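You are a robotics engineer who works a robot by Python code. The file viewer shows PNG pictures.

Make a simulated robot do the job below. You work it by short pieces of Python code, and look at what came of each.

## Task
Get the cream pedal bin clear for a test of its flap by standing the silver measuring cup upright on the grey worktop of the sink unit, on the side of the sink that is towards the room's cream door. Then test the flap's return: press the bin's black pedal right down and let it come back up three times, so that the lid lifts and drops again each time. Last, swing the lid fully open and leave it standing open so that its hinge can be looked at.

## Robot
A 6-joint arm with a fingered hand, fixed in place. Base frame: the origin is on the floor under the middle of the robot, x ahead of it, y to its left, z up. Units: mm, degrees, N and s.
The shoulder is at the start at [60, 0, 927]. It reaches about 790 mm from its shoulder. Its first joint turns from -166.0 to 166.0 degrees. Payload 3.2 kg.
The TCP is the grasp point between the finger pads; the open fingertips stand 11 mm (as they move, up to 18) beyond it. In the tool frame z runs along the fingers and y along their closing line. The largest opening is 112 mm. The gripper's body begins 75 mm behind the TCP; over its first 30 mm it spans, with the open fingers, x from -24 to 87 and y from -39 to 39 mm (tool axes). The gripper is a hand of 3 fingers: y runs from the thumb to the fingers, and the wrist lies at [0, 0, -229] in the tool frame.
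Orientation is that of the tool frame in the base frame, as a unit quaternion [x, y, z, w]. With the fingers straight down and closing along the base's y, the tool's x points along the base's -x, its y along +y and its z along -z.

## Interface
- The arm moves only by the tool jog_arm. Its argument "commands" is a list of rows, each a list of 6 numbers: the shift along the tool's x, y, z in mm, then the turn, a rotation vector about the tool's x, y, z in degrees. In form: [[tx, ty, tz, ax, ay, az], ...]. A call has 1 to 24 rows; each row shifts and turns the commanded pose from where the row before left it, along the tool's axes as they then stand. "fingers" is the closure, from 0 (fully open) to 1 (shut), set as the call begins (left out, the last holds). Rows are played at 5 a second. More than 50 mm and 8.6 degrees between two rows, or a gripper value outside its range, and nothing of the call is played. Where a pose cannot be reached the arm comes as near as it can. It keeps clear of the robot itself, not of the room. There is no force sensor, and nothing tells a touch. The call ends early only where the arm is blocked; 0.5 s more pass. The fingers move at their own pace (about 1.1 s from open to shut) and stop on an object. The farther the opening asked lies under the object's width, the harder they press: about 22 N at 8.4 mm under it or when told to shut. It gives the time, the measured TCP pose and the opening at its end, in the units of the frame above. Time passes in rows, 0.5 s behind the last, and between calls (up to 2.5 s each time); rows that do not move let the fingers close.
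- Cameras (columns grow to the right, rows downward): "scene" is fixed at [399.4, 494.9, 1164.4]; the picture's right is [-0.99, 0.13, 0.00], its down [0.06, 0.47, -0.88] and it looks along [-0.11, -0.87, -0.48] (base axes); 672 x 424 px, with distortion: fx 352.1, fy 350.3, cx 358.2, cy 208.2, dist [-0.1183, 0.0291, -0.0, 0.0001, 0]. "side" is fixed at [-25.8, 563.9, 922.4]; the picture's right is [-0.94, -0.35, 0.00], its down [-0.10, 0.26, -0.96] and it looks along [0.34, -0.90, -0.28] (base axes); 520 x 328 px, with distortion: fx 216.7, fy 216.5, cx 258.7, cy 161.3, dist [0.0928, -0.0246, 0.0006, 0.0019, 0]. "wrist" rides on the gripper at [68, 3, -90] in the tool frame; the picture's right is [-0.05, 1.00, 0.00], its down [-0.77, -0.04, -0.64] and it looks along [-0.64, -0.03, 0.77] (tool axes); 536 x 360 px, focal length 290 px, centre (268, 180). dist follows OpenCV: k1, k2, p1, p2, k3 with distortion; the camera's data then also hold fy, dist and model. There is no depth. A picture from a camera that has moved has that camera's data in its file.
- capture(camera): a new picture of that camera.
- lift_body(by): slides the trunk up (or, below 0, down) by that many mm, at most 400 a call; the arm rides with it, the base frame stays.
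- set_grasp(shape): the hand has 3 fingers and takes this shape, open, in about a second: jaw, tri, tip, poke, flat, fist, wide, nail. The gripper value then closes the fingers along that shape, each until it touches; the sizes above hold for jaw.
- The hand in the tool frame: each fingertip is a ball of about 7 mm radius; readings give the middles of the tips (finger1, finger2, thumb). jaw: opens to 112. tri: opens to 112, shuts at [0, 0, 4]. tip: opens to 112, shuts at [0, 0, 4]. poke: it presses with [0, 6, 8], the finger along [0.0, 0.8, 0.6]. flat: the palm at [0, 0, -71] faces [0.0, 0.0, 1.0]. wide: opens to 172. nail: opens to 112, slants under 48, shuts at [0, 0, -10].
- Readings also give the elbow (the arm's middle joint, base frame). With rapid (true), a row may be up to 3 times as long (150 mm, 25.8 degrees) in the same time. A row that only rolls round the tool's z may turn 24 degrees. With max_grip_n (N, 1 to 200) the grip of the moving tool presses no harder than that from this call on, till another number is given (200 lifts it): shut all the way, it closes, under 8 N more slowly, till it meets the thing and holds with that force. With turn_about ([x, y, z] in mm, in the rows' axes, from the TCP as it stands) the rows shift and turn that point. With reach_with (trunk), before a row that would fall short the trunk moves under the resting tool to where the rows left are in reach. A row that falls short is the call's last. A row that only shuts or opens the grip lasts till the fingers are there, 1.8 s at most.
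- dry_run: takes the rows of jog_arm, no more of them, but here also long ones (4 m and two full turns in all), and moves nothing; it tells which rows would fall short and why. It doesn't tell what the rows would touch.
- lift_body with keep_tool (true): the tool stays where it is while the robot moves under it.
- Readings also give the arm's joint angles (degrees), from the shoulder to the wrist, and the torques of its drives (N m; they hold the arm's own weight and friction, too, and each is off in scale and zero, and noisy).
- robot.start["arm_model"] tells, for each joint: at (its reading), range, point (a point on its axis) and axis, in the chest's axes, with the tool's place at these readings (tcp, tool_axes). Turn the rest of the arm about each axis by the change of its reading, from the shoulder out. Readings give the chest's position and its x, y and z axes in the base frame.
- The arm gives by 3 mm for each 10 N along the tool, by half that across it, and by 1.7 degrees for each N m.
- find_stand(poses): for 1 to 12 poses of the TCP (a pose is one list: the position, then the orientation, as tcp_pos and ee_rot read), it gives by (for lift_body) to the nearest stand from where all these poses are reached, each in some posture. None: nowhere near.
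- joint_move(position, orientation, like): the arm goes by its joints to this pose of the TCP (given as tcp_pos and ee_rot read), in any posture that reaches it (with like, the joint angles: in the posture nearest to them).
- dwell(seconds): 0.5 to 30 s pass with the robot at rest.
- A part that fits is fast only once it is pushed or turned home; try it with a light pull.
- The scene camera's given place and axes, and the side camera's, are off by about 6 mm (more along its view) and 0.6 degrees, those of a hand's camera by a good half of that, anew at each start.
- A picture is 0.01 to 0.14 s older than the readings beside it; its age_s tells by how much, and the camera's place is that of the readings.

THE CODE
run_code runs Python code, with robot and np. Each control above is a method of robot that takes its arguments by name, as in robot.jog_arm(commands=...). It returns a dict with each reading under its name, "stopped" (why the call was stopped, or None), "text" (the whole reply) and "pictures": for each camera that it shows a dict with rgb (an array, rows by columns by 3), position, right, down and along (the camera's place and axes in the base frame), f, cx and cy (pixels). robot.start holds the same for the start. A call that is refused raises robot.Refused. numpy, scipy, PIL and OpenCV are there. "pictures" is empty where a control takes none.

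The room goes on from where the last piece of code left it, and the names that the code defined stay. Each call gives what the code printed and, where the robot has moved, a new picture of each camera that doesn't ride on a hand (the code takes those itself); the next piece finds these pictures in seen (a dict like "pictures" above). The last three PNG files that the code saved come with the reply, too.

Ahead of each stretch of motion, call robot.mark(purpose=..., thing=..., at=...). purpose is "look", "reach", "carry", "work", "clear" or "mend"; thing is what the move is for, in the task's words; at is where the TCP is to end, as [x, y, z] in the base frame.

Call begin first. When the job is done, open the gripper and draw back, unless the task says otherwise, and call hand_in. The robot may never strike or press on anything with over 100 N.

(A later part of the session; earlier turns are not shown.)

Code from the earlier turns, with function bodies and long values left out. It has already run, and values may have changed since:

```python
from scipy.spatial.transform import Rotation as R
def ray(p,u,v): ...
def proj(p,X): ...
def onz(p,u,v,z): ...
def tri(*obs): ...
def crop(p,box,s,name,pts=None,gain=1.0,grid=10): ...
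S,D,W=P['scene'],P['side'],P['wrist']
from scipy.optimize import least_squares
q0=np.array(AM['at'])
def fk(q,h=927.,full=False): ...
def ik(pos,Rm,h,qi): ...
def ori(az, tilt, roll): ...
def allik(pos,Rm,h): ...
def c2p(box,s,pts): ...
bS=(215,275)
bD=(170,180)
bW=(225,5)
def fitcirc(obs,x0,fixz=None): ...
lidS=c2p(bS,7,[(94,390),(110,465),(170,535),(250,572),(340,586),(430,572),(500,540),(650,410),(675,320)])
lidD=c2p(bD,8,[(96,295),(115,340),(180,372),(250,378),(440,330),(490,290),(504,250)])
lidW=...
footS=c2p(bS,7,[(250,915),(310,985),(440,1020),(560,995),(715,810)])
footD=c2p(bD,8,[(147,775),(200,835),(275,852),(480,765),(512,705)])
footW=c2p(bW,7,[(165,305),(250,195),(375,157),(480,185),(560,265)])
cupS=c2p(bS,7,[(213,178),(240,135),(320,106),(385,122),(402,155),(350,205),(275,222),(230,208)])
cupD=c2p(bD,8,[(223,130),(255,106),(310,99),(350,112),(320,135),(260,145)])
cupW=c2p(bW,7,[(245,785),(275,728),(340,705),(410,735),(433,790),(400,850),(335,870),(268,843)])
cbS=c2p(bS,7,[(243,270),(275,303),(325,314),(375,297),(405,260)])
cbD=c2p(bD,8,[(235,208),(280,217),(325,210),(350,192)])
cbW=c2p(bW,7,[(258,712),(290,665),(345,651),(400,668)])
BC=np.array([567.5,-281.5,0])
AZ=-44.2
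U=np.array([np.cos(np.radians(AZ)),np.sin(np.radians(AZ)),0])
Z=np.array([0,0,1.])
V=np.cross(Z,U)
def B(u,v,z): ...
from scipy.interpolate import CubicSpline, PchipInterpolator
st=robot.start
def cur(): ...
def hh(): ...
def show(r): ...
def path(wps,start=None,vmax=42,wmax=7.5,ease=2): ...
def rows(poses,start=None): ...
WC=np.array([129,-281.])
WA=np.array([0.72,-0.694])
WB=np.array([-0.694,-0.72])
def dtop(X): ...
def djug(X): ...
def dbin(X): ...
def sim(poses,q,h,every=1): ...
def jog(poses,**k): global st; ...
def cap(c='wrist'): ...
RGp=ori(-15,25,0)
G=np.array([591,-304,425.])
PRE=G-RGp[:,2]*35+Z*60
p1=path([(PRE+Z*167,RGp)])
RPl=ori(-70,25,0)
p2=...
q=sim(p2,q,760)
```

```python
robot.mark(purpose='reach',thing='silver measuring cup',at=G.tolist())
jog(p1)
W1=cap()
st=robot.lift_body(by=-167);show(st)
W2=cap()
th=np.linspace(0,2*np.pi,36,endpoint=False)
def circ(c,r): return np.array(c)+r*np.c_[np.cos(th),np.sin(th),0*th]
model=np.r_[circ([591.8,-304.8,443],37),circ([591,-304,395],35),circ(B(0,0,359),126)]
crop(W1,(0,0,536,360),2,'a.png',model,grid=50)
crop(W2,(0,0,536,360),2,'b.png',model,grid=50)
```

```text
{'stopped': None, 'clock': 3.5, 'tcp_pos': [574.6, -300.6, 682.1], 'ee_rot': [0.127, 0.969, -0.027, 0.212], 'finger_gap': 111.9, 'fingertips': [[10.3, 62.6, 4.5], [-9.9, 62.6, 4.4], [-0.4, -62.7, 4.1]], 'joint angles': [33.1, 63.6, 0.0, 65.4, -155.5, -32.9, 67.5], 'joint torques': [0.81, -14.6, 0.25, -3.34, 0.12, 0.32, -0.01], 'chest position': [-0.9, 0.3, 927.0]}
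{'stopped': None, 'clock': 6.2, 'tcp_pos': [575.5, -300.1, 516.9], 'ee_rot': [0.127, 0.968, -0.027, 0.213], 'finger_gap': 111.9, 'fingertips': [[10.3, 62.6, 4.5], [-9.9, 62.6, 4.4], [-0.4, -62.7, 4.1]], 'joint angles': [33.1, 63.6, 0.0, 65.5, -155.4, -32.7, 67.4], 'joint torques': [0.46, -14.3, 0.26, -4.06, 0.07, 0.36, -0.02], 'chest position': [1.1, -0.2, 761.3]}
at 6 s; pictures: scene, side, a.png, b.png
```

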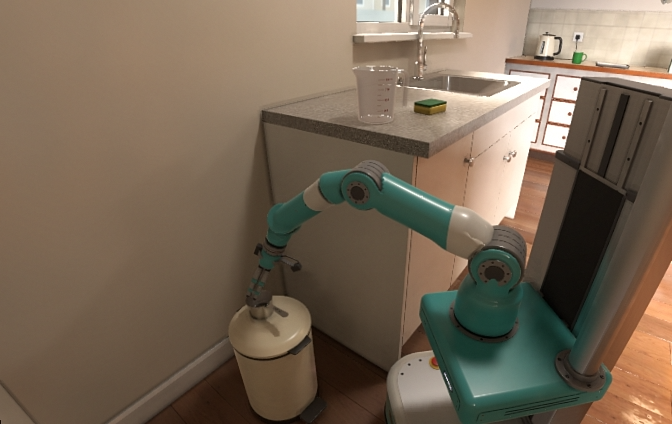

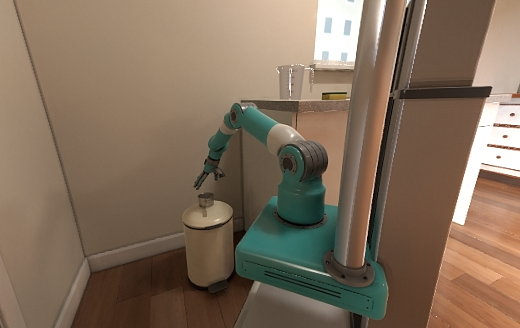

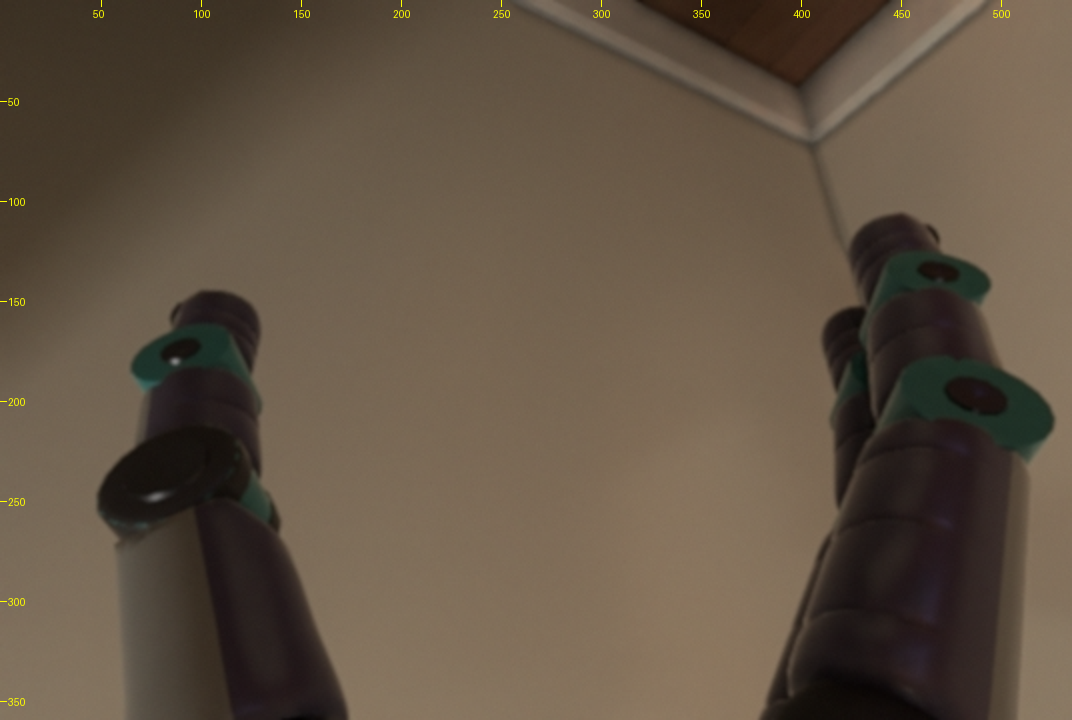

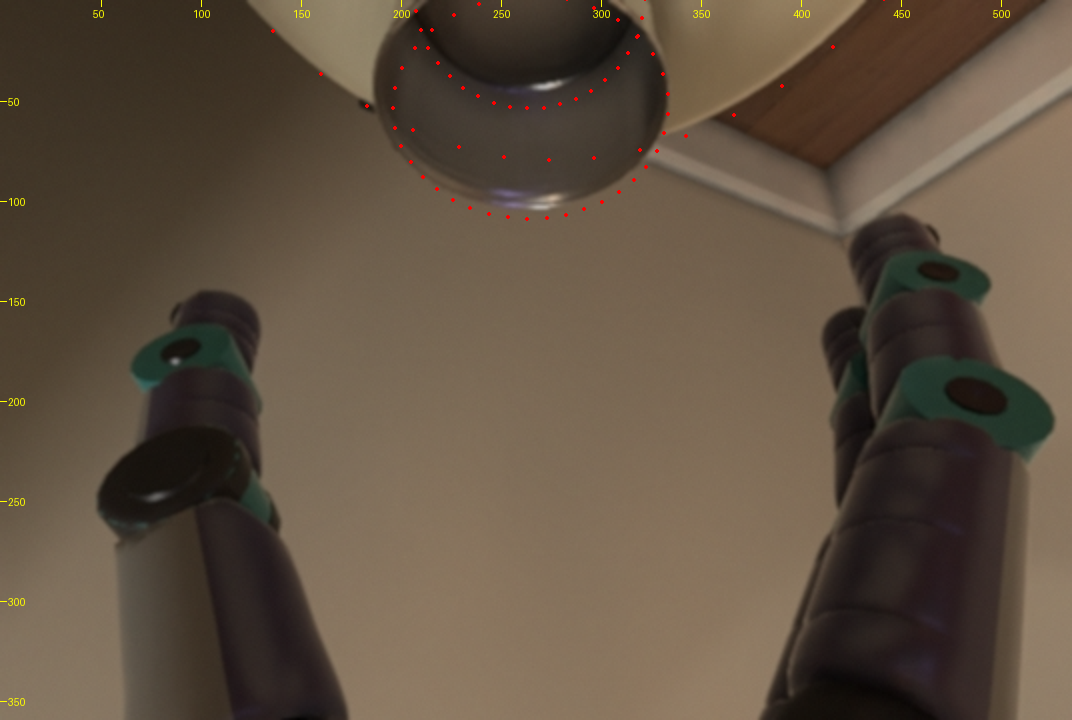

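```python
cupW2=c2p((0,0),2,[(373,85),(380,45),(400,8),(385,135),(430,182),(480,203),(535,210),(590,197),(645,158),(667,100),(660,50)])
print(fitcirc([(S,cupS),(D,cupD),(W,cupW),(W2,cupW2)],[590,-300,440,35]))
print(fitcirc([(W,cupW),(W2,cupW2)],[590,-300,440,35]))
for z in (438,443,448): print(fitcirc([(W2,cupW2)],[590,-300,440,35],z),z)
lidW2=c2p((0,0),2,[(248,0),(300,58),(360,101),(680,130),(770,88),(860,0)])
print(fitcirc([(S,lidS),(D,lidD),(W,lidW),(W2,lidW2)],[560,-280,360,120]))
p,Rm=cur()
tips=p+np.array(st['fingertips'])@Rm.T
camp=np.array([W2['position']])
crop(seen['scene'],(225,225,325,345),8,'a.png',np.r_[tips,camp],gain=1.5)
crop(seen['side'],(175,130,255,230),9,'b.png',np.r_[tips,camp],gain=1.5)
```

```text
(array([ 590.4, -305.7,  442.5,   37.5]), np.float64(2.6))
(array([ 590.9, -305.9,  439.3,   38.7]), np.float64(2.1))
(array([ 589.6, -306.6, 1235.5,   39.9]), np.float64(0.5)) 438
(array([ 585.5, -305.3,  440. ,   38.4]), np.float64(0.5)) 443
(array([ 581.4, -303.9,  440. ,   36.9]), np.float64(0.5)) 448
(array([ 567.8, -282.2,  357.1,  125.9]), np.float64(2.2))
at 6 s; pictures: a.png, b.png
```

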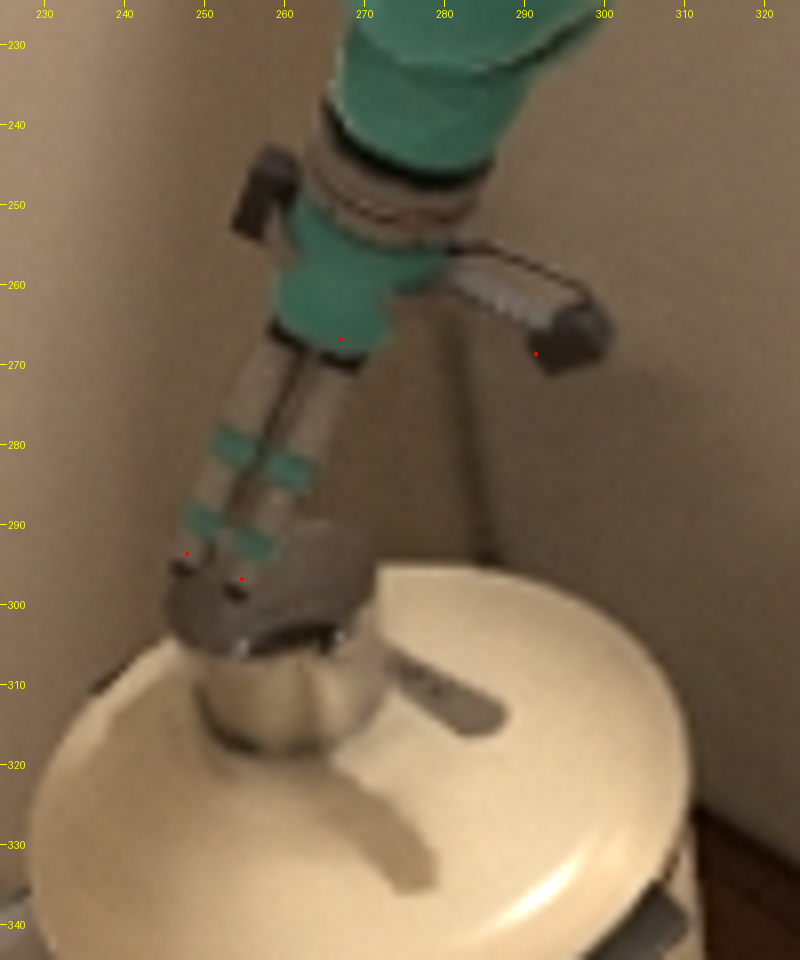

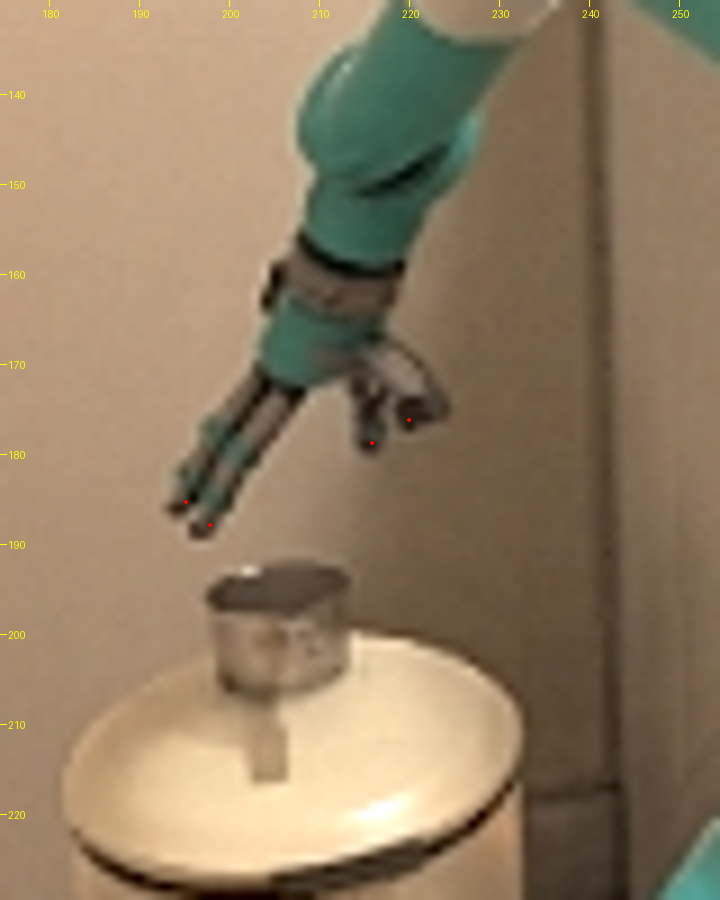

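```python
G=np.array([588,-305.3,423.5])
robot.mark(purpose='reach',thing='silver measuring cup',at=G.tolist())
jog(path([(G+np.array([-4,1,35]),RGp),(G,RGp)],vmax=30),fingers=0.08)
W3=cap()
model=np.r_[circ([588,-305.5,441],38.5),circ([588,-305.5,393],35)]
crop(W3,(0,0,536,360),2,'a.png',model,grid=50,gain=1.4)
crop(cap('scene'),(225,245,325,345),8,'b.png',gain=1.5)
crop(cap('side'),(175,150,255,230),9,'c.png',gain=1.5)
```

```text
{'stopped': None, 'clock': 7.8, 'tcp_pos': [586.6, -306.2, 421.9], 'ee_rot': [0.127, 0.968, -0.031, 0.216], 'finger_gap': 101.1, 'fingertips': [[9.5, 57.6, 4.4], [-9.9, 57.6, 4.8], [-0.2, -59.0, 4.0]], 'joint angles': [32.8, 80.6, 0.0, 50.8, -155.4, -29.5, 65.6], 'joint torques': [0.45, -15.47, 0.19, -3.55, 0.09, 0.35, -0.08], 'chest position': [1.1, -0.2, 761.3]}
at 8 s; pictures: scene, side, a.png, b.png, c.png
```

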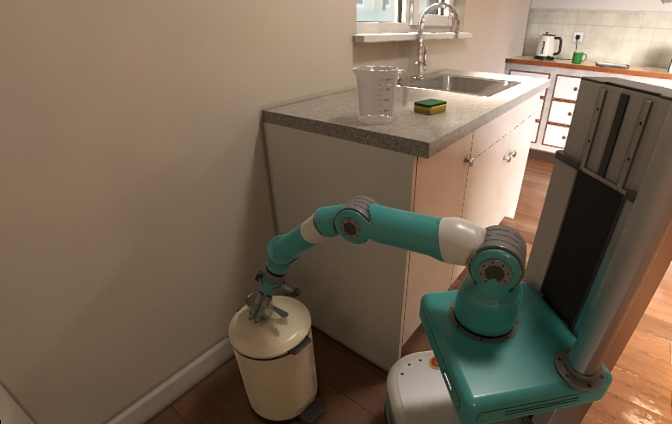

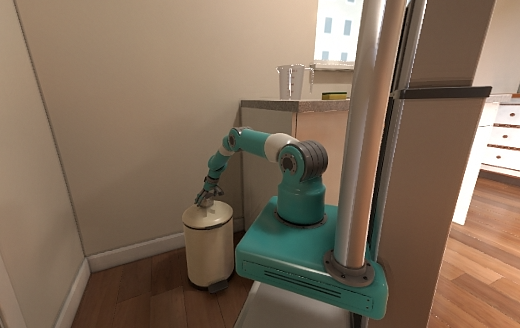

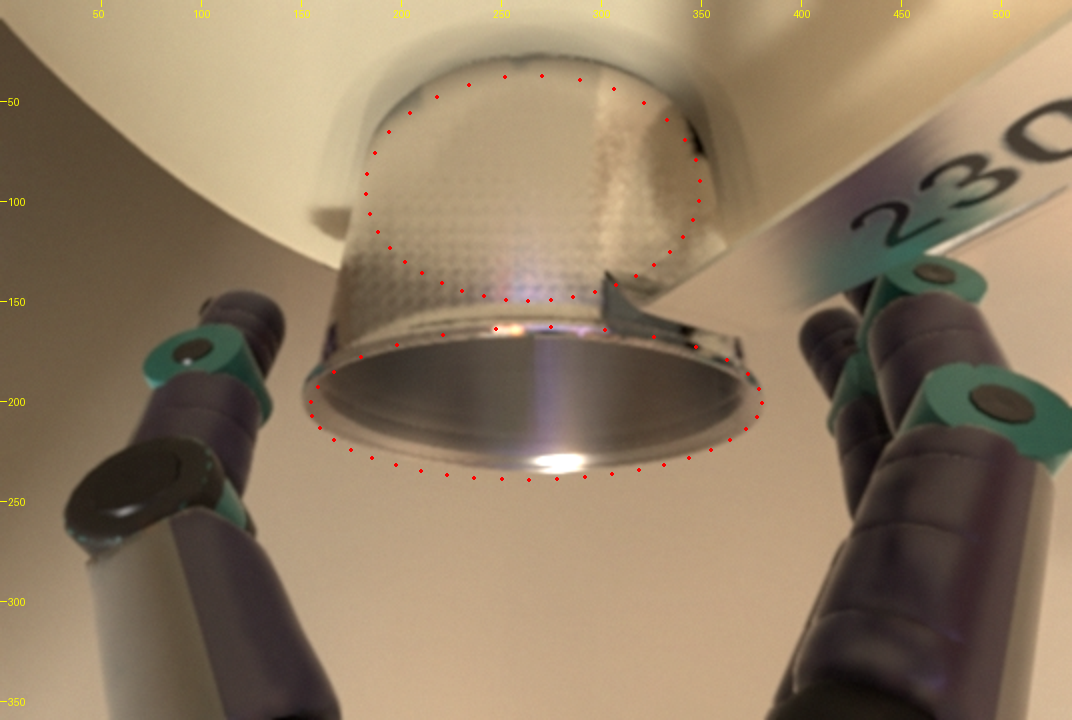

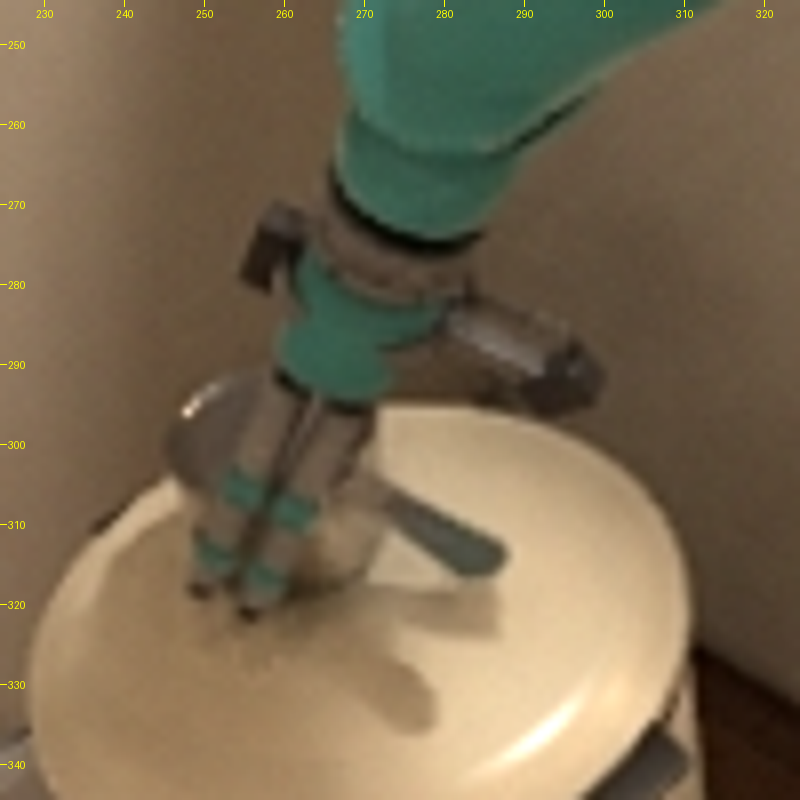

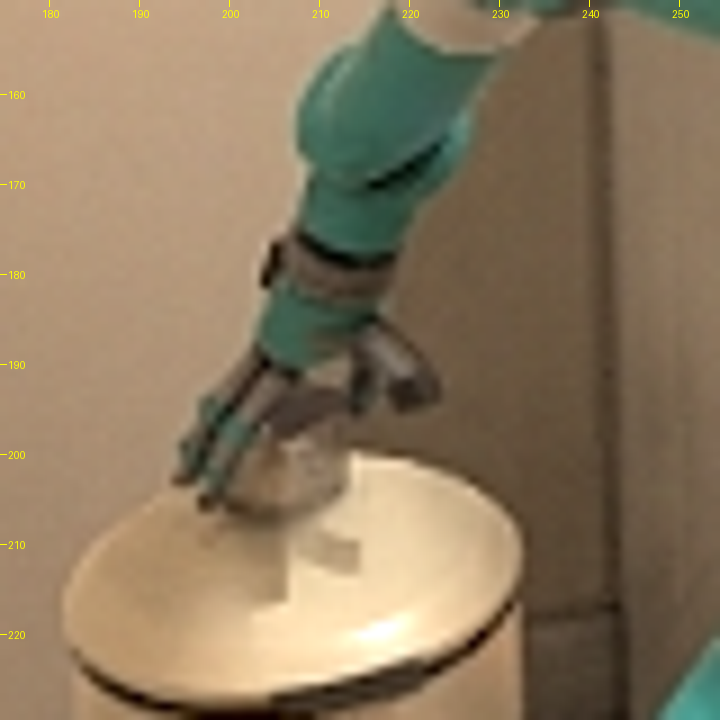

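```python
st=robot.jog_arm(commands=[[0,0,0,0,0,0]],fingers=1.0,max_grip_n=12);show(st)
W4=cap();GP=cur()
crop(W4,(0,0,536,360),2,'a.png',model,grid=50,gain=1.2)
rim3=c2p((0,0),2,[(303,392),(330,360),(420,333),(530,322),(660,337),(765,400),(730,437),(640,465),(530,473),(420,458),(330,425)])
base3=c2p((0,0),2,[(372,137),(410,93),(470,63),(535,53),(600,62),(660,92),(700,140)])
print(fitcirc([(W,cupW),(W2,cupW2),(W3,rim3)],[590,-305,440,38]))
for z in (388,390,392,394): print(z,fitcirc([(W3,base3)],[588,-305,z,35],z))
```

```text
{'stopped': None, 'clock': 9.7, 'tcp_pos': [586.6, -306.3, 422.0], 'ee_rot': [0.127, 0.968, -0.031, 0.216], 'finger_gap': 68.7, 'fingertips': [[10.3, 38.6, 4.0], [-9.1, 39.2, 4.2], [-0.5, -43.2, 3.0]], 'joint angles': [32.8, 80.5, 0.0, 50.8, -155.4, -29.4, 65.5], 'joint torques': [0.41, -15.36, 0.16, -3.82, 0.06, 0.26, 0.04], 'chest position': [1.1, -0.2, 761.3]}
(array([ 591.3, -305.9,  438.5,   39.1]), np.float64(2.0))
388 (array([ 589.6, -305.6,  388. ,   36.7]), np.float64(0.1))
390 (array([ 587.3, -304.9,  390. ,   35.8]), np.float64(0.1))
392 (array([ 585.1, -304.2,  392. ,   35. ]), np.float64(0.1))
394 (array([ 582.8, -303.5,  394. ,   34.1]), np.float64(0.1))
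at 10 s; pictures: scene, side, a.png
```

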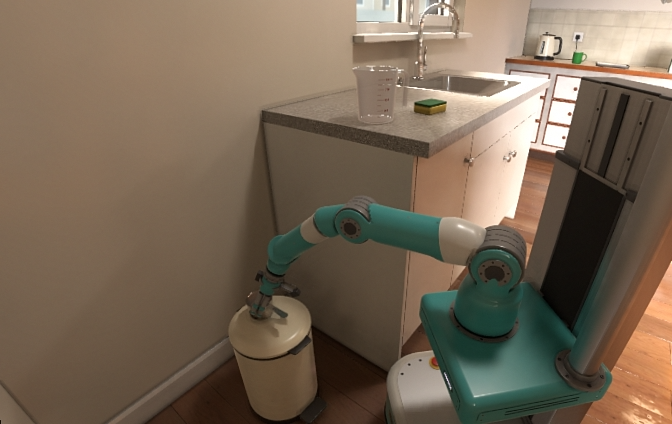

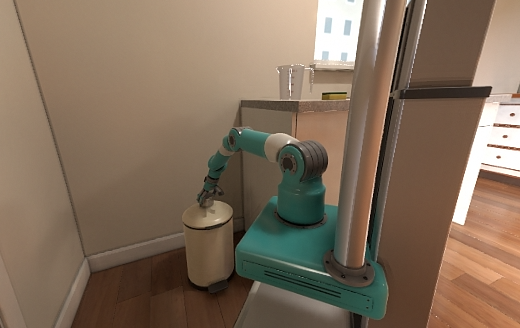

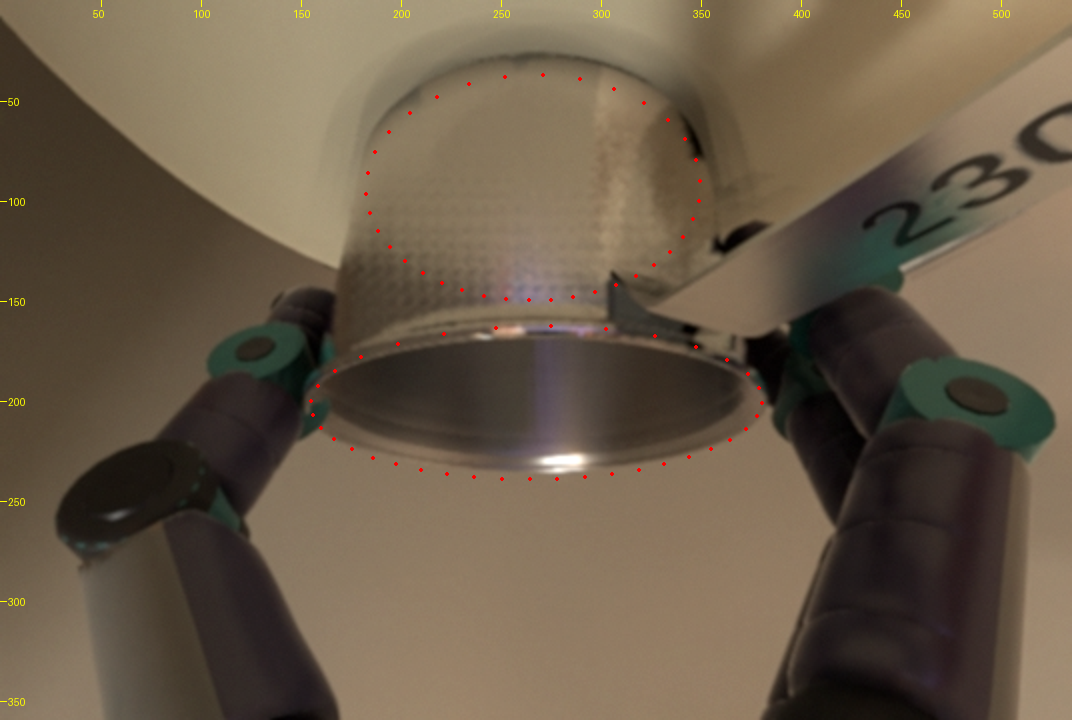

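```python
PL=np.array([113,-402,905+33.5])
robot.mark(purpose='carry',thing='silver measuring cup',at=PL.tolist())
Rg=GP[1]
jog(path([(GP[0]+Z*70,Rg)],vmax=30))
W5=cap()
def incup(X):
    p,Rm=cur();return p+((np.array(X)-GP[0])@GP[1])@Rm.T
cupm=np.r_[circ([590.5,-306,438.5],39),circ([589.6,-305.6,388],36.7)]
crop(W5,(0,0,536,360),2,'a.png',incup(cupm),grid=50,gain=1.2)
```

```text
{'stopped': None, 'clock': 11.2, 'tcp_pos': [587.1, -305.6, 492.7], 'ee_rot': [0.127, 0.968, -0.032, 0.216], 'finger_gap': 66.9, 'fingertips': [[10.3, 38.6, 4.0], [-9.1, 39.2, 4.2], [-0.5, -43.2, 3.0]], 'joint angles': [32.8, 69.6, 0.0, 58.3, -156.3, -33.2, 68.7], 'joint torques': [0.53, -15.04, 0.16, -4.26, 0.1, 0.25, 0.04], 'chest position': [1.2, -0.3, 761.3]}
at 11 s; pictures: scene, side, a.png
```

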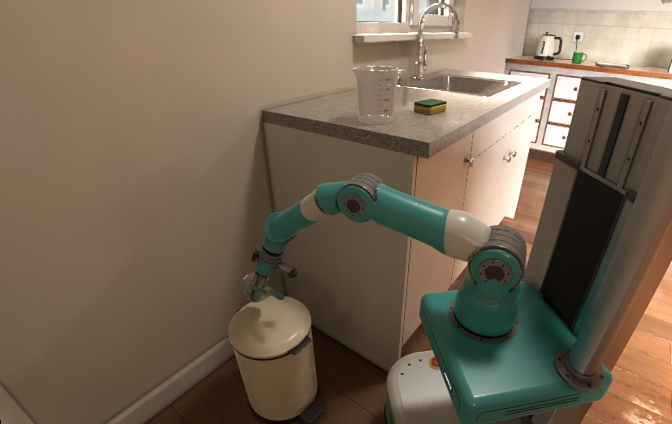

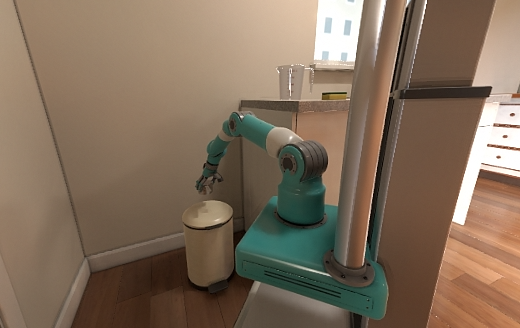

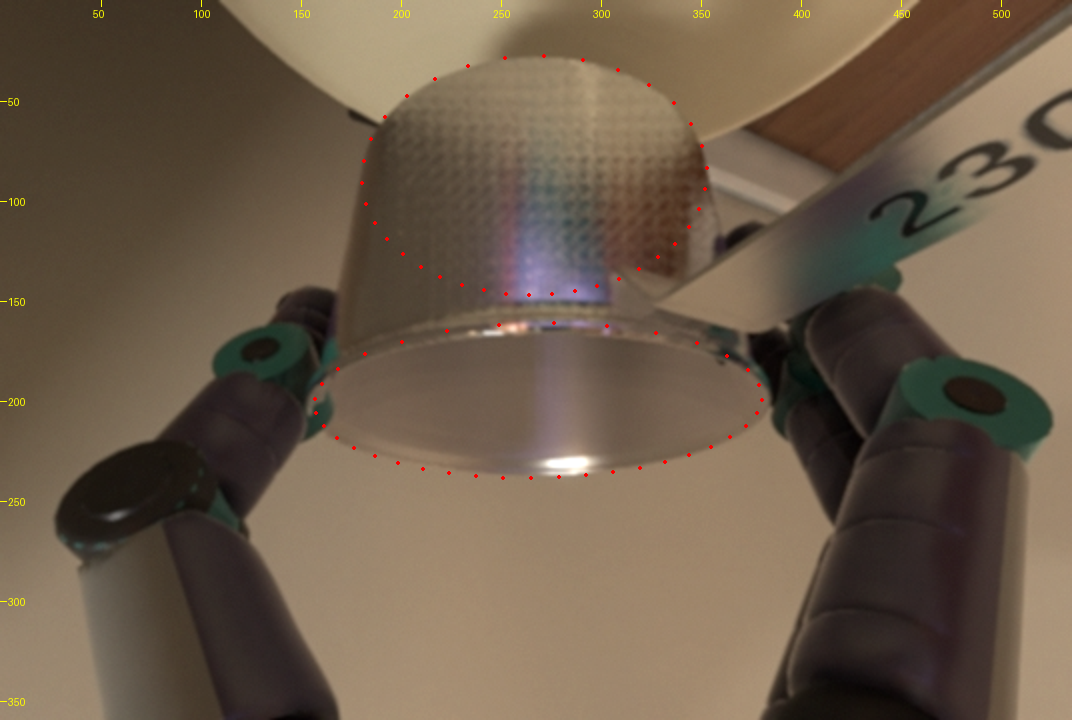

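```python
def yaw(a,Rm): return R.from_euler('z',a,degrees=True).as_matrix()@Rm
RPl=yaw(-55,Rg)
p2=path([(np.array([470,-260,800.]),yaw(-5,Rg)),(np.array([300,-290,990.]),yaw(-27,Rg)),(np.array([150,-385,995.]),yaw(-51,Rg)),(np.array([113,-402,972.]),RPl)],vmax=44)
q=sim(p2,st['joint angles'],hh(),3)
d=robot.dry_run(commands=rows(p2));print(d['text'])
if 'every row is in reach' in d['text']:
    jog(p2)
    W6=cap()
    crop(W6,(0,0,536,360),2,'a.png',incup(cupm),grid=50,gain=1.0)
    crop(cap('scene'),(340,50,490,170),7,'b.png',incup(cupm))
    crop(cap('side'),(260,40,365,125),9,'c.png',incup(cupm))
```

```text
0 [ 585. -302.  506.] [  33.   67.    0.   62. -157.  -33.   69.] 0.0 arm top/jug/bin [201, 294, 220] tcp [301, 368, 111] cam [250, 302, 150]
3 [ 555. -278.  616.] [  32.   46.    0.   78. -158.  -37.   75.] 0.0 arm top/jug/bin [203, 299, 329] tcp [298, 356, 221] cam [248, 300, 259]
6 [ 505. -262.  735.] [  33.   27.    0.   85. -158.  -51.   83.] 0.0 arm top/jug/bin [217, 289, 448] tcp [274, 327, 340] cam [228, 285, 381]
9 [ 442. -262.  849.] [  37.   14.    0.   80. -153.  -73.   93.] 0.0 arm top/jug/bin [219, 265, 565] tcp [231, 282, 454] cam [192, 264, 503]
12 [ 365. -274.  953.] [  45.    8.    0.   65. -145.  -99.  109.] 0.0 arm top/jug/bin [223, 232, 583] tcp [175, 226, 563] cam [171, 247, 621]
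15 [ 254. -313.  993.] [  61.    4.    0.   60. -139. -111.  115.] 0.0 arm top/jug/bin [208, 190, 583] tcp [108, 148, 627] cam [146, 227, 687]
18 [ 146. -387.  995.] [  81.   11.    0.   50. -136. -116.  116.] 0.0 arm top/jug/bin [198, 147, 583] tcp [90, 87, 674] cam [129, 194, 722]
20 [ 113. -402.  972.] [  86.   10.    0.   58. -139. -107.  109.] 0.0 arm top/jug/bin [176, 144, 583] tcp [67, 93, 672] cam [108, 196, 716]
every row is in reach
fingertips at the last pose, as now bent (base frame): [[148.0, -383.0, 964.0], [155.0, -400.0, 973.0], [73.0, -420.0, 970.0]]
{'stopped': None, 'clock': 15.9, 'tcp_pos': [114.7, -402.4, 971.4], 'ee_rot': [0.559, 0.8, -0.129, 0.175], 'finger_gap': 66.5, 'fingertips': [[10.1, 38.3, 4.4], [-9.1, 39.2, 4.2], [-0.5, -43.2, 3.0]], 'joint angles': [85.7, 10.0, 0.0, 57.2, -139.7, -107.3, 109.7], 'joint torques': [0.83, -7.27, 0.09, -3.96, 0.0, 0.26, 0.05], 'chest position': [1.1, -0.1, 761.3]}
at 16 s; pictures: scene, side, a.png, b.png, c.png
```

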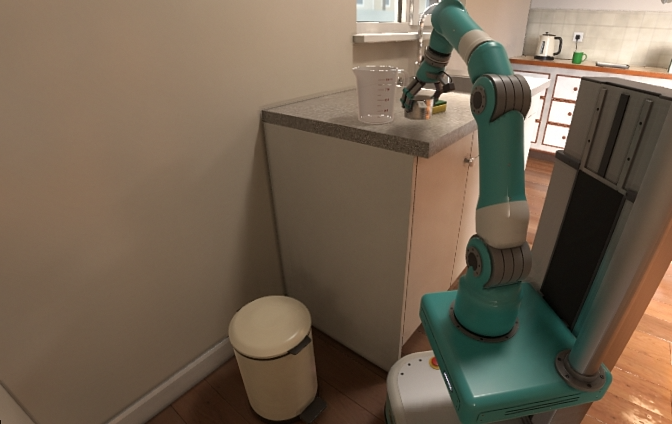

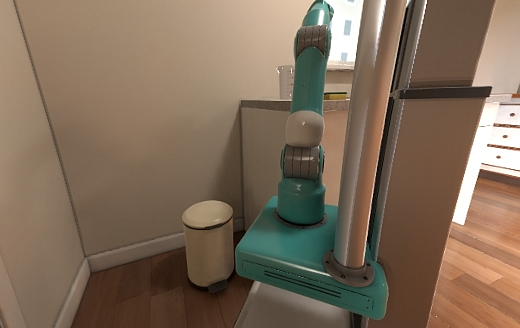

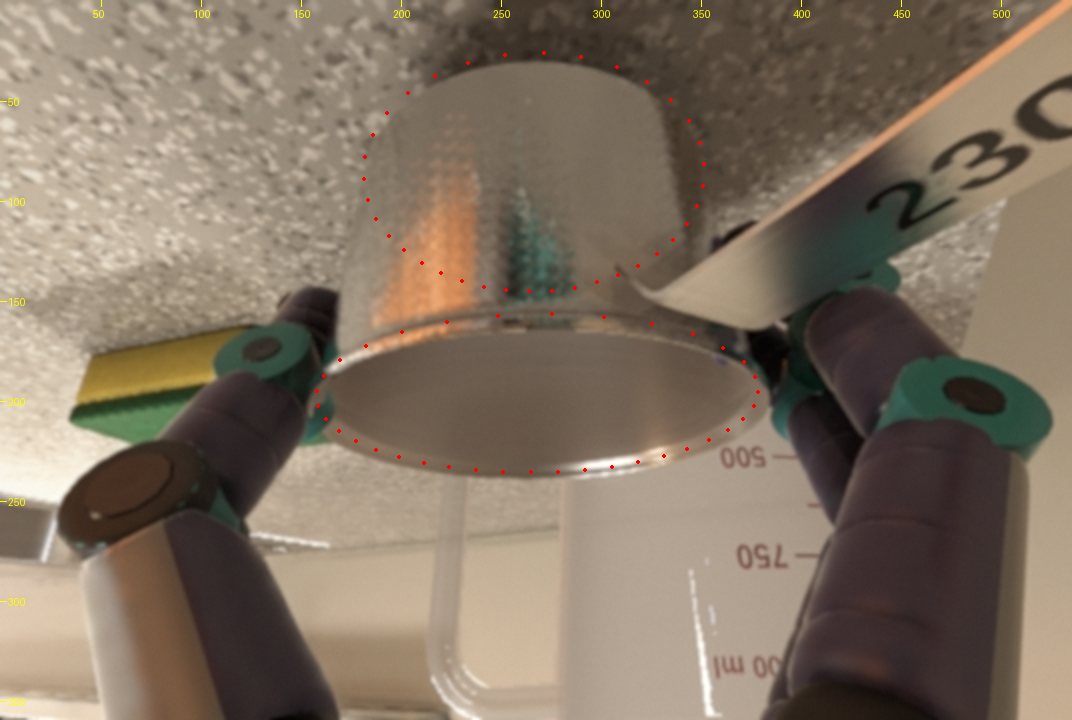

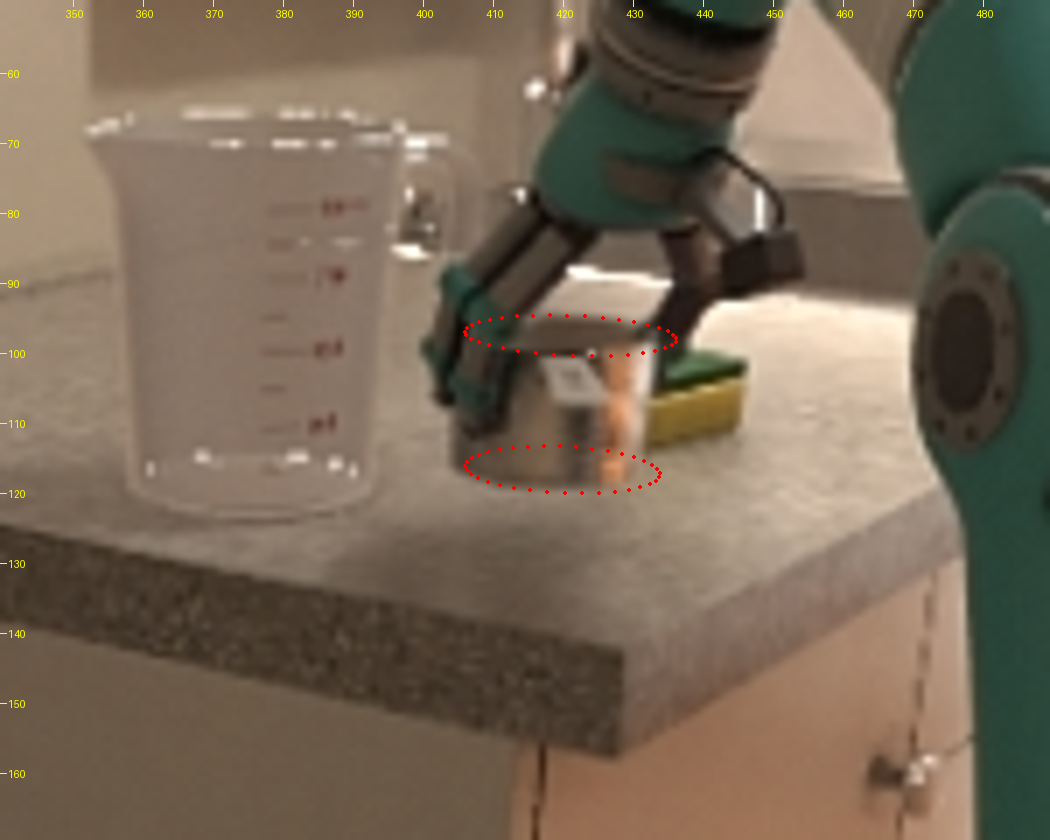

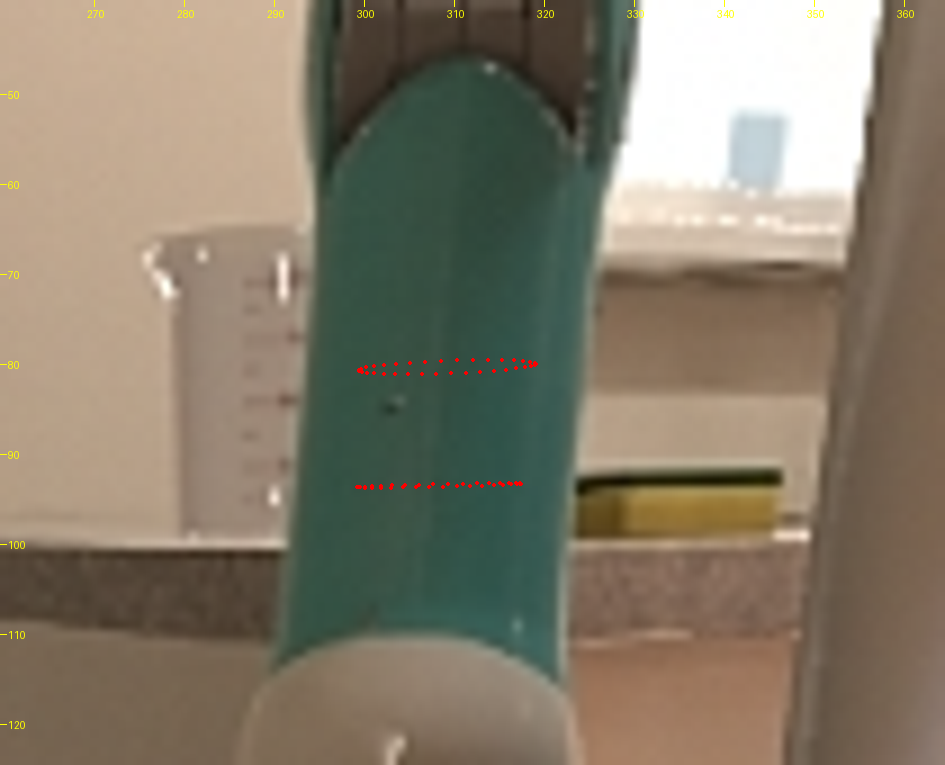

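```python
print(tri((W6,46,178),(S,445,109.5),(D,345.5,99.3)))
print(tri((W6,35,206),(S,446,100.7),(D,346.3,91.8)))
for z in (895,900,905,910):
    a=onz(W,100,131,z)[:2];b=onz(W,177,0,z)[:2];n=np.array([(b-a)[1],-(b-a)[0]]);n/=np.linalg.norm(n)
    print(z,[round(float((onz(W6,u,v,z)[:2]-a)@n),1) for u,v in [(501,100),(482,173.5)]],[round(float((onz(S,u,v,z)[:2]-a)@n),1) for u,v in [(428,142.5),(340,124.7)]])
```

```text
(array([ -28.3, -590.1,  910.7]), [3.7, 4.1, 0.5])
(array([ -26.2, -581.6,  941.5]), [3.7, 4.9, 3.0])
895 [13.0, 14.4] [-31.8, -28.8]
900 [9.9, 11.2] [-18.0, -15.0]
905 [6.8, 8.1] [-4.2, -1.3]
910 [3.7, 4.9] [9.5, 12.4]
at 16 s; pictures: none, as the robot has not moved
```

```python
jog(path([(np.array([111,-404,951.]),RPl)],vmax=14,ease=1))
W7=cap()
from scipy.ndimage import gaussian_filter,map_coordinates
def hp(p):
    g=p['rgb'].astype(float).mean(2);return gaussian_filter(g,0.8)-gaussian_filter(g,5)
def planez(A,Bp,box,zs):
    ga,gb=hp(A),hp(Bp)
    uu,vv=np.meshgrid(np.arange(box[0],box[2]),np.arange(box[1],box[3]));uu=uu.ravel();vv=vv.ravel()
    w=np.outer((uu-A['cx'])/A['f'],A['right'])+np.outer((vv-A['cy'])/A['f'],A['down'])+A['along']
    out=[]
    for z in zs:
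        X=A['position']+w*((z-A['position'][2])/w[:,2])[:,None];uv=proj(Bp,X)
        best=max((np.corrcoef(ga[vv,uu],map_coordinates(gb,[uv[:,1],uv[:,0]+du],order=1))[0,1],du) for du in np.arange(-3,3.1,.5))
        out.append((round(best[0],2),z,best[1]))
    return sorted(out)[-3:]
for box in [(30,10,150,60),(30,60,140,95),(350,5,410,40)]:
    print(planez(W6,W7,box,np.arange(890,925,1.)))
crop(W7,(0,0,536,360),2,'a.png',incup(cupm),grid=50,gain=1.0)
```

```text
{'stopped': None, 'clock': 16.7, 'tcp_pos': [110.8, -405.4, 951.1], 'ee_rot': [0.561, 0.798, -0.127, 0.179], 'finger_gap': 66.5, 'fingertips': [[10.1, 38.3, 4.4], [-9.1, 39.2, 4.2], [-0.5, -43.2, 3.0]], 'joint angles': [86.7, 7.8, 0.0, 65.3, -142.6, -99.3, 104.6], 'joint torques': [0.56, -7.66, 0.24, -4.22, 0.07, 0.32, 0.01], 'chest position': [1.0, -0.2, 761.3]}
[(np.float64(0.98), np.float64(911.0), np.float64(-0.5)), (np.float64(0.99), np.float64(909.0), np.float64(-0.5)), (np.float64(1.0), np.float64(910.0), np.float64(-0.5))]
[(np.float64(0.97), np.float64(911.0), np.float64(0.0)), (np.float64(0.99), np.float64(909.0), np.float64(-0.5)), (np.float64(0.99), np.float64(910.0), np.float64(-0.5))]
[(np.float64(0.95), np.float64(910.0), np.float64(-0.5)), (np.float64(0.95), np.float64(912.0), np.float64(-1.5)), (np.float64(0.96), np.float64(911.0), np.float64(-1.0))]
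at 17 s; pictures: scene, side, a.png
```

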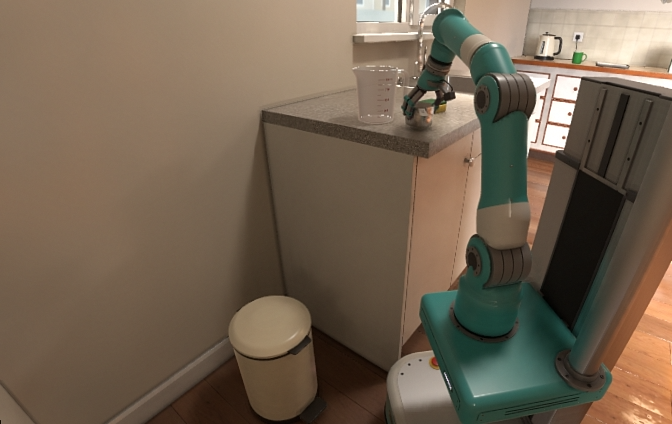

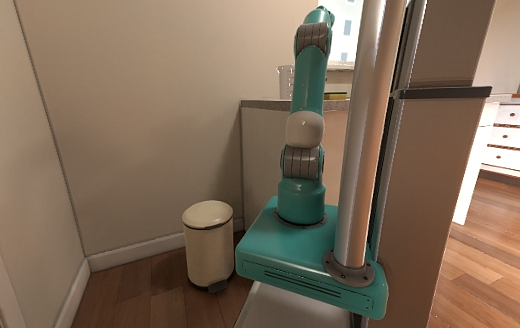

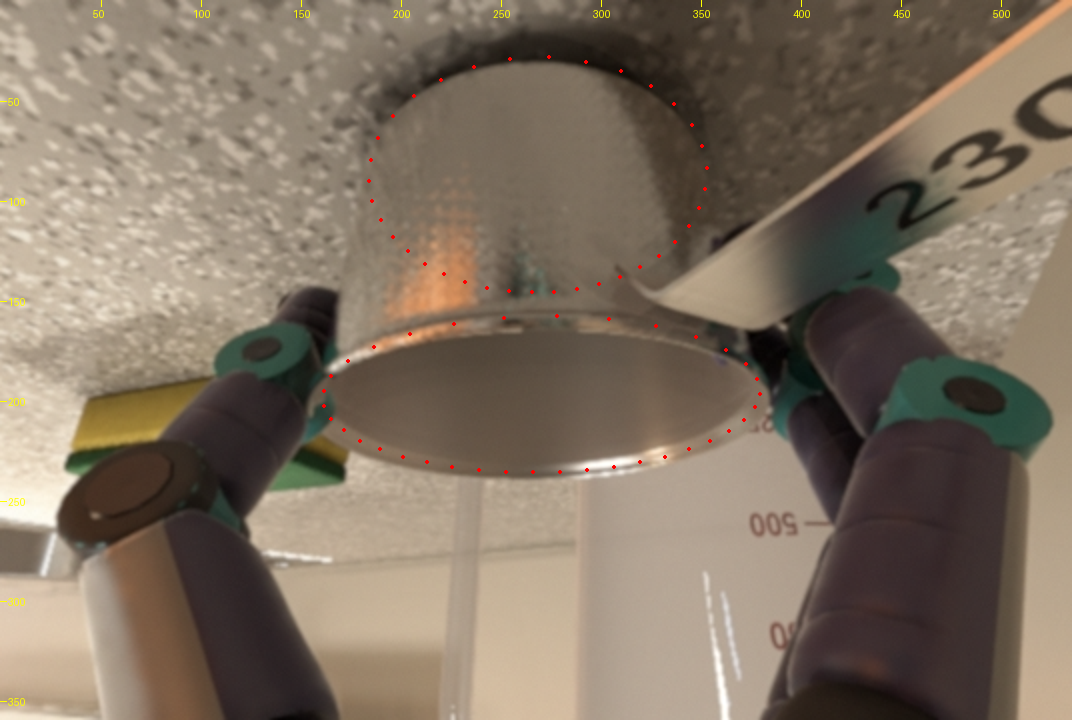

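```python
p,Rm=cur()
jog([(p-Z*5.5,Rm),(p-Z*9,Rm)])
W8=cap()
for box in [(30,10,150,60),(30,60,140,95)]:
    print(planez(W6,W8,box,np.arange(890,925,1.)))
crop(W8,(0,0,536,360),2,'a.png',incup(cupm),grid=50,gain=1.0)
crop(cap('scene'),(380,70,470,160),9,'b.png')
```

```text
{'stopped': None, 'clock': 17.4, 'tcp_pos': [111.1, -405.4, 943.2], 'ee_rot': [0.561, 0.798, -0.127, 0.179], 'finger_gap': 66.5, 'fingertips': [[10.1, 38.3, 4.4], [-9.1, 39.2, 4.2], [-0.5, -43.2, 3.0]], 'joint angles': [86.7, 7.0, 0.0, 68.2, -143.9, -96.4, 103.0], 'joint torques': [0.86, -6.86, 0.12, -3.56, -0.04, 0.21, -0.01], 'chest position': [1.0, -0.2, 761.3]}
[(np.float64(0.95), np.float64(913.0), np.float64(-1.5)), (np.float64(0.98), np.float64(915.0), np.float64(-0.5)), (np.float64(0.99), np.float64(914.0), np.float64(-1.0))]
[(np.float64(0.95), np.float64(913.0), np.float64(-1.0)), (np.float64(0.96), np.float64(915.0), np.float64(-0.5)), (np.float64(0.98), np.float64(914.0), np.float64(-0.5))]
at 17 s; pictures: scene, side, a.png, b.png
```

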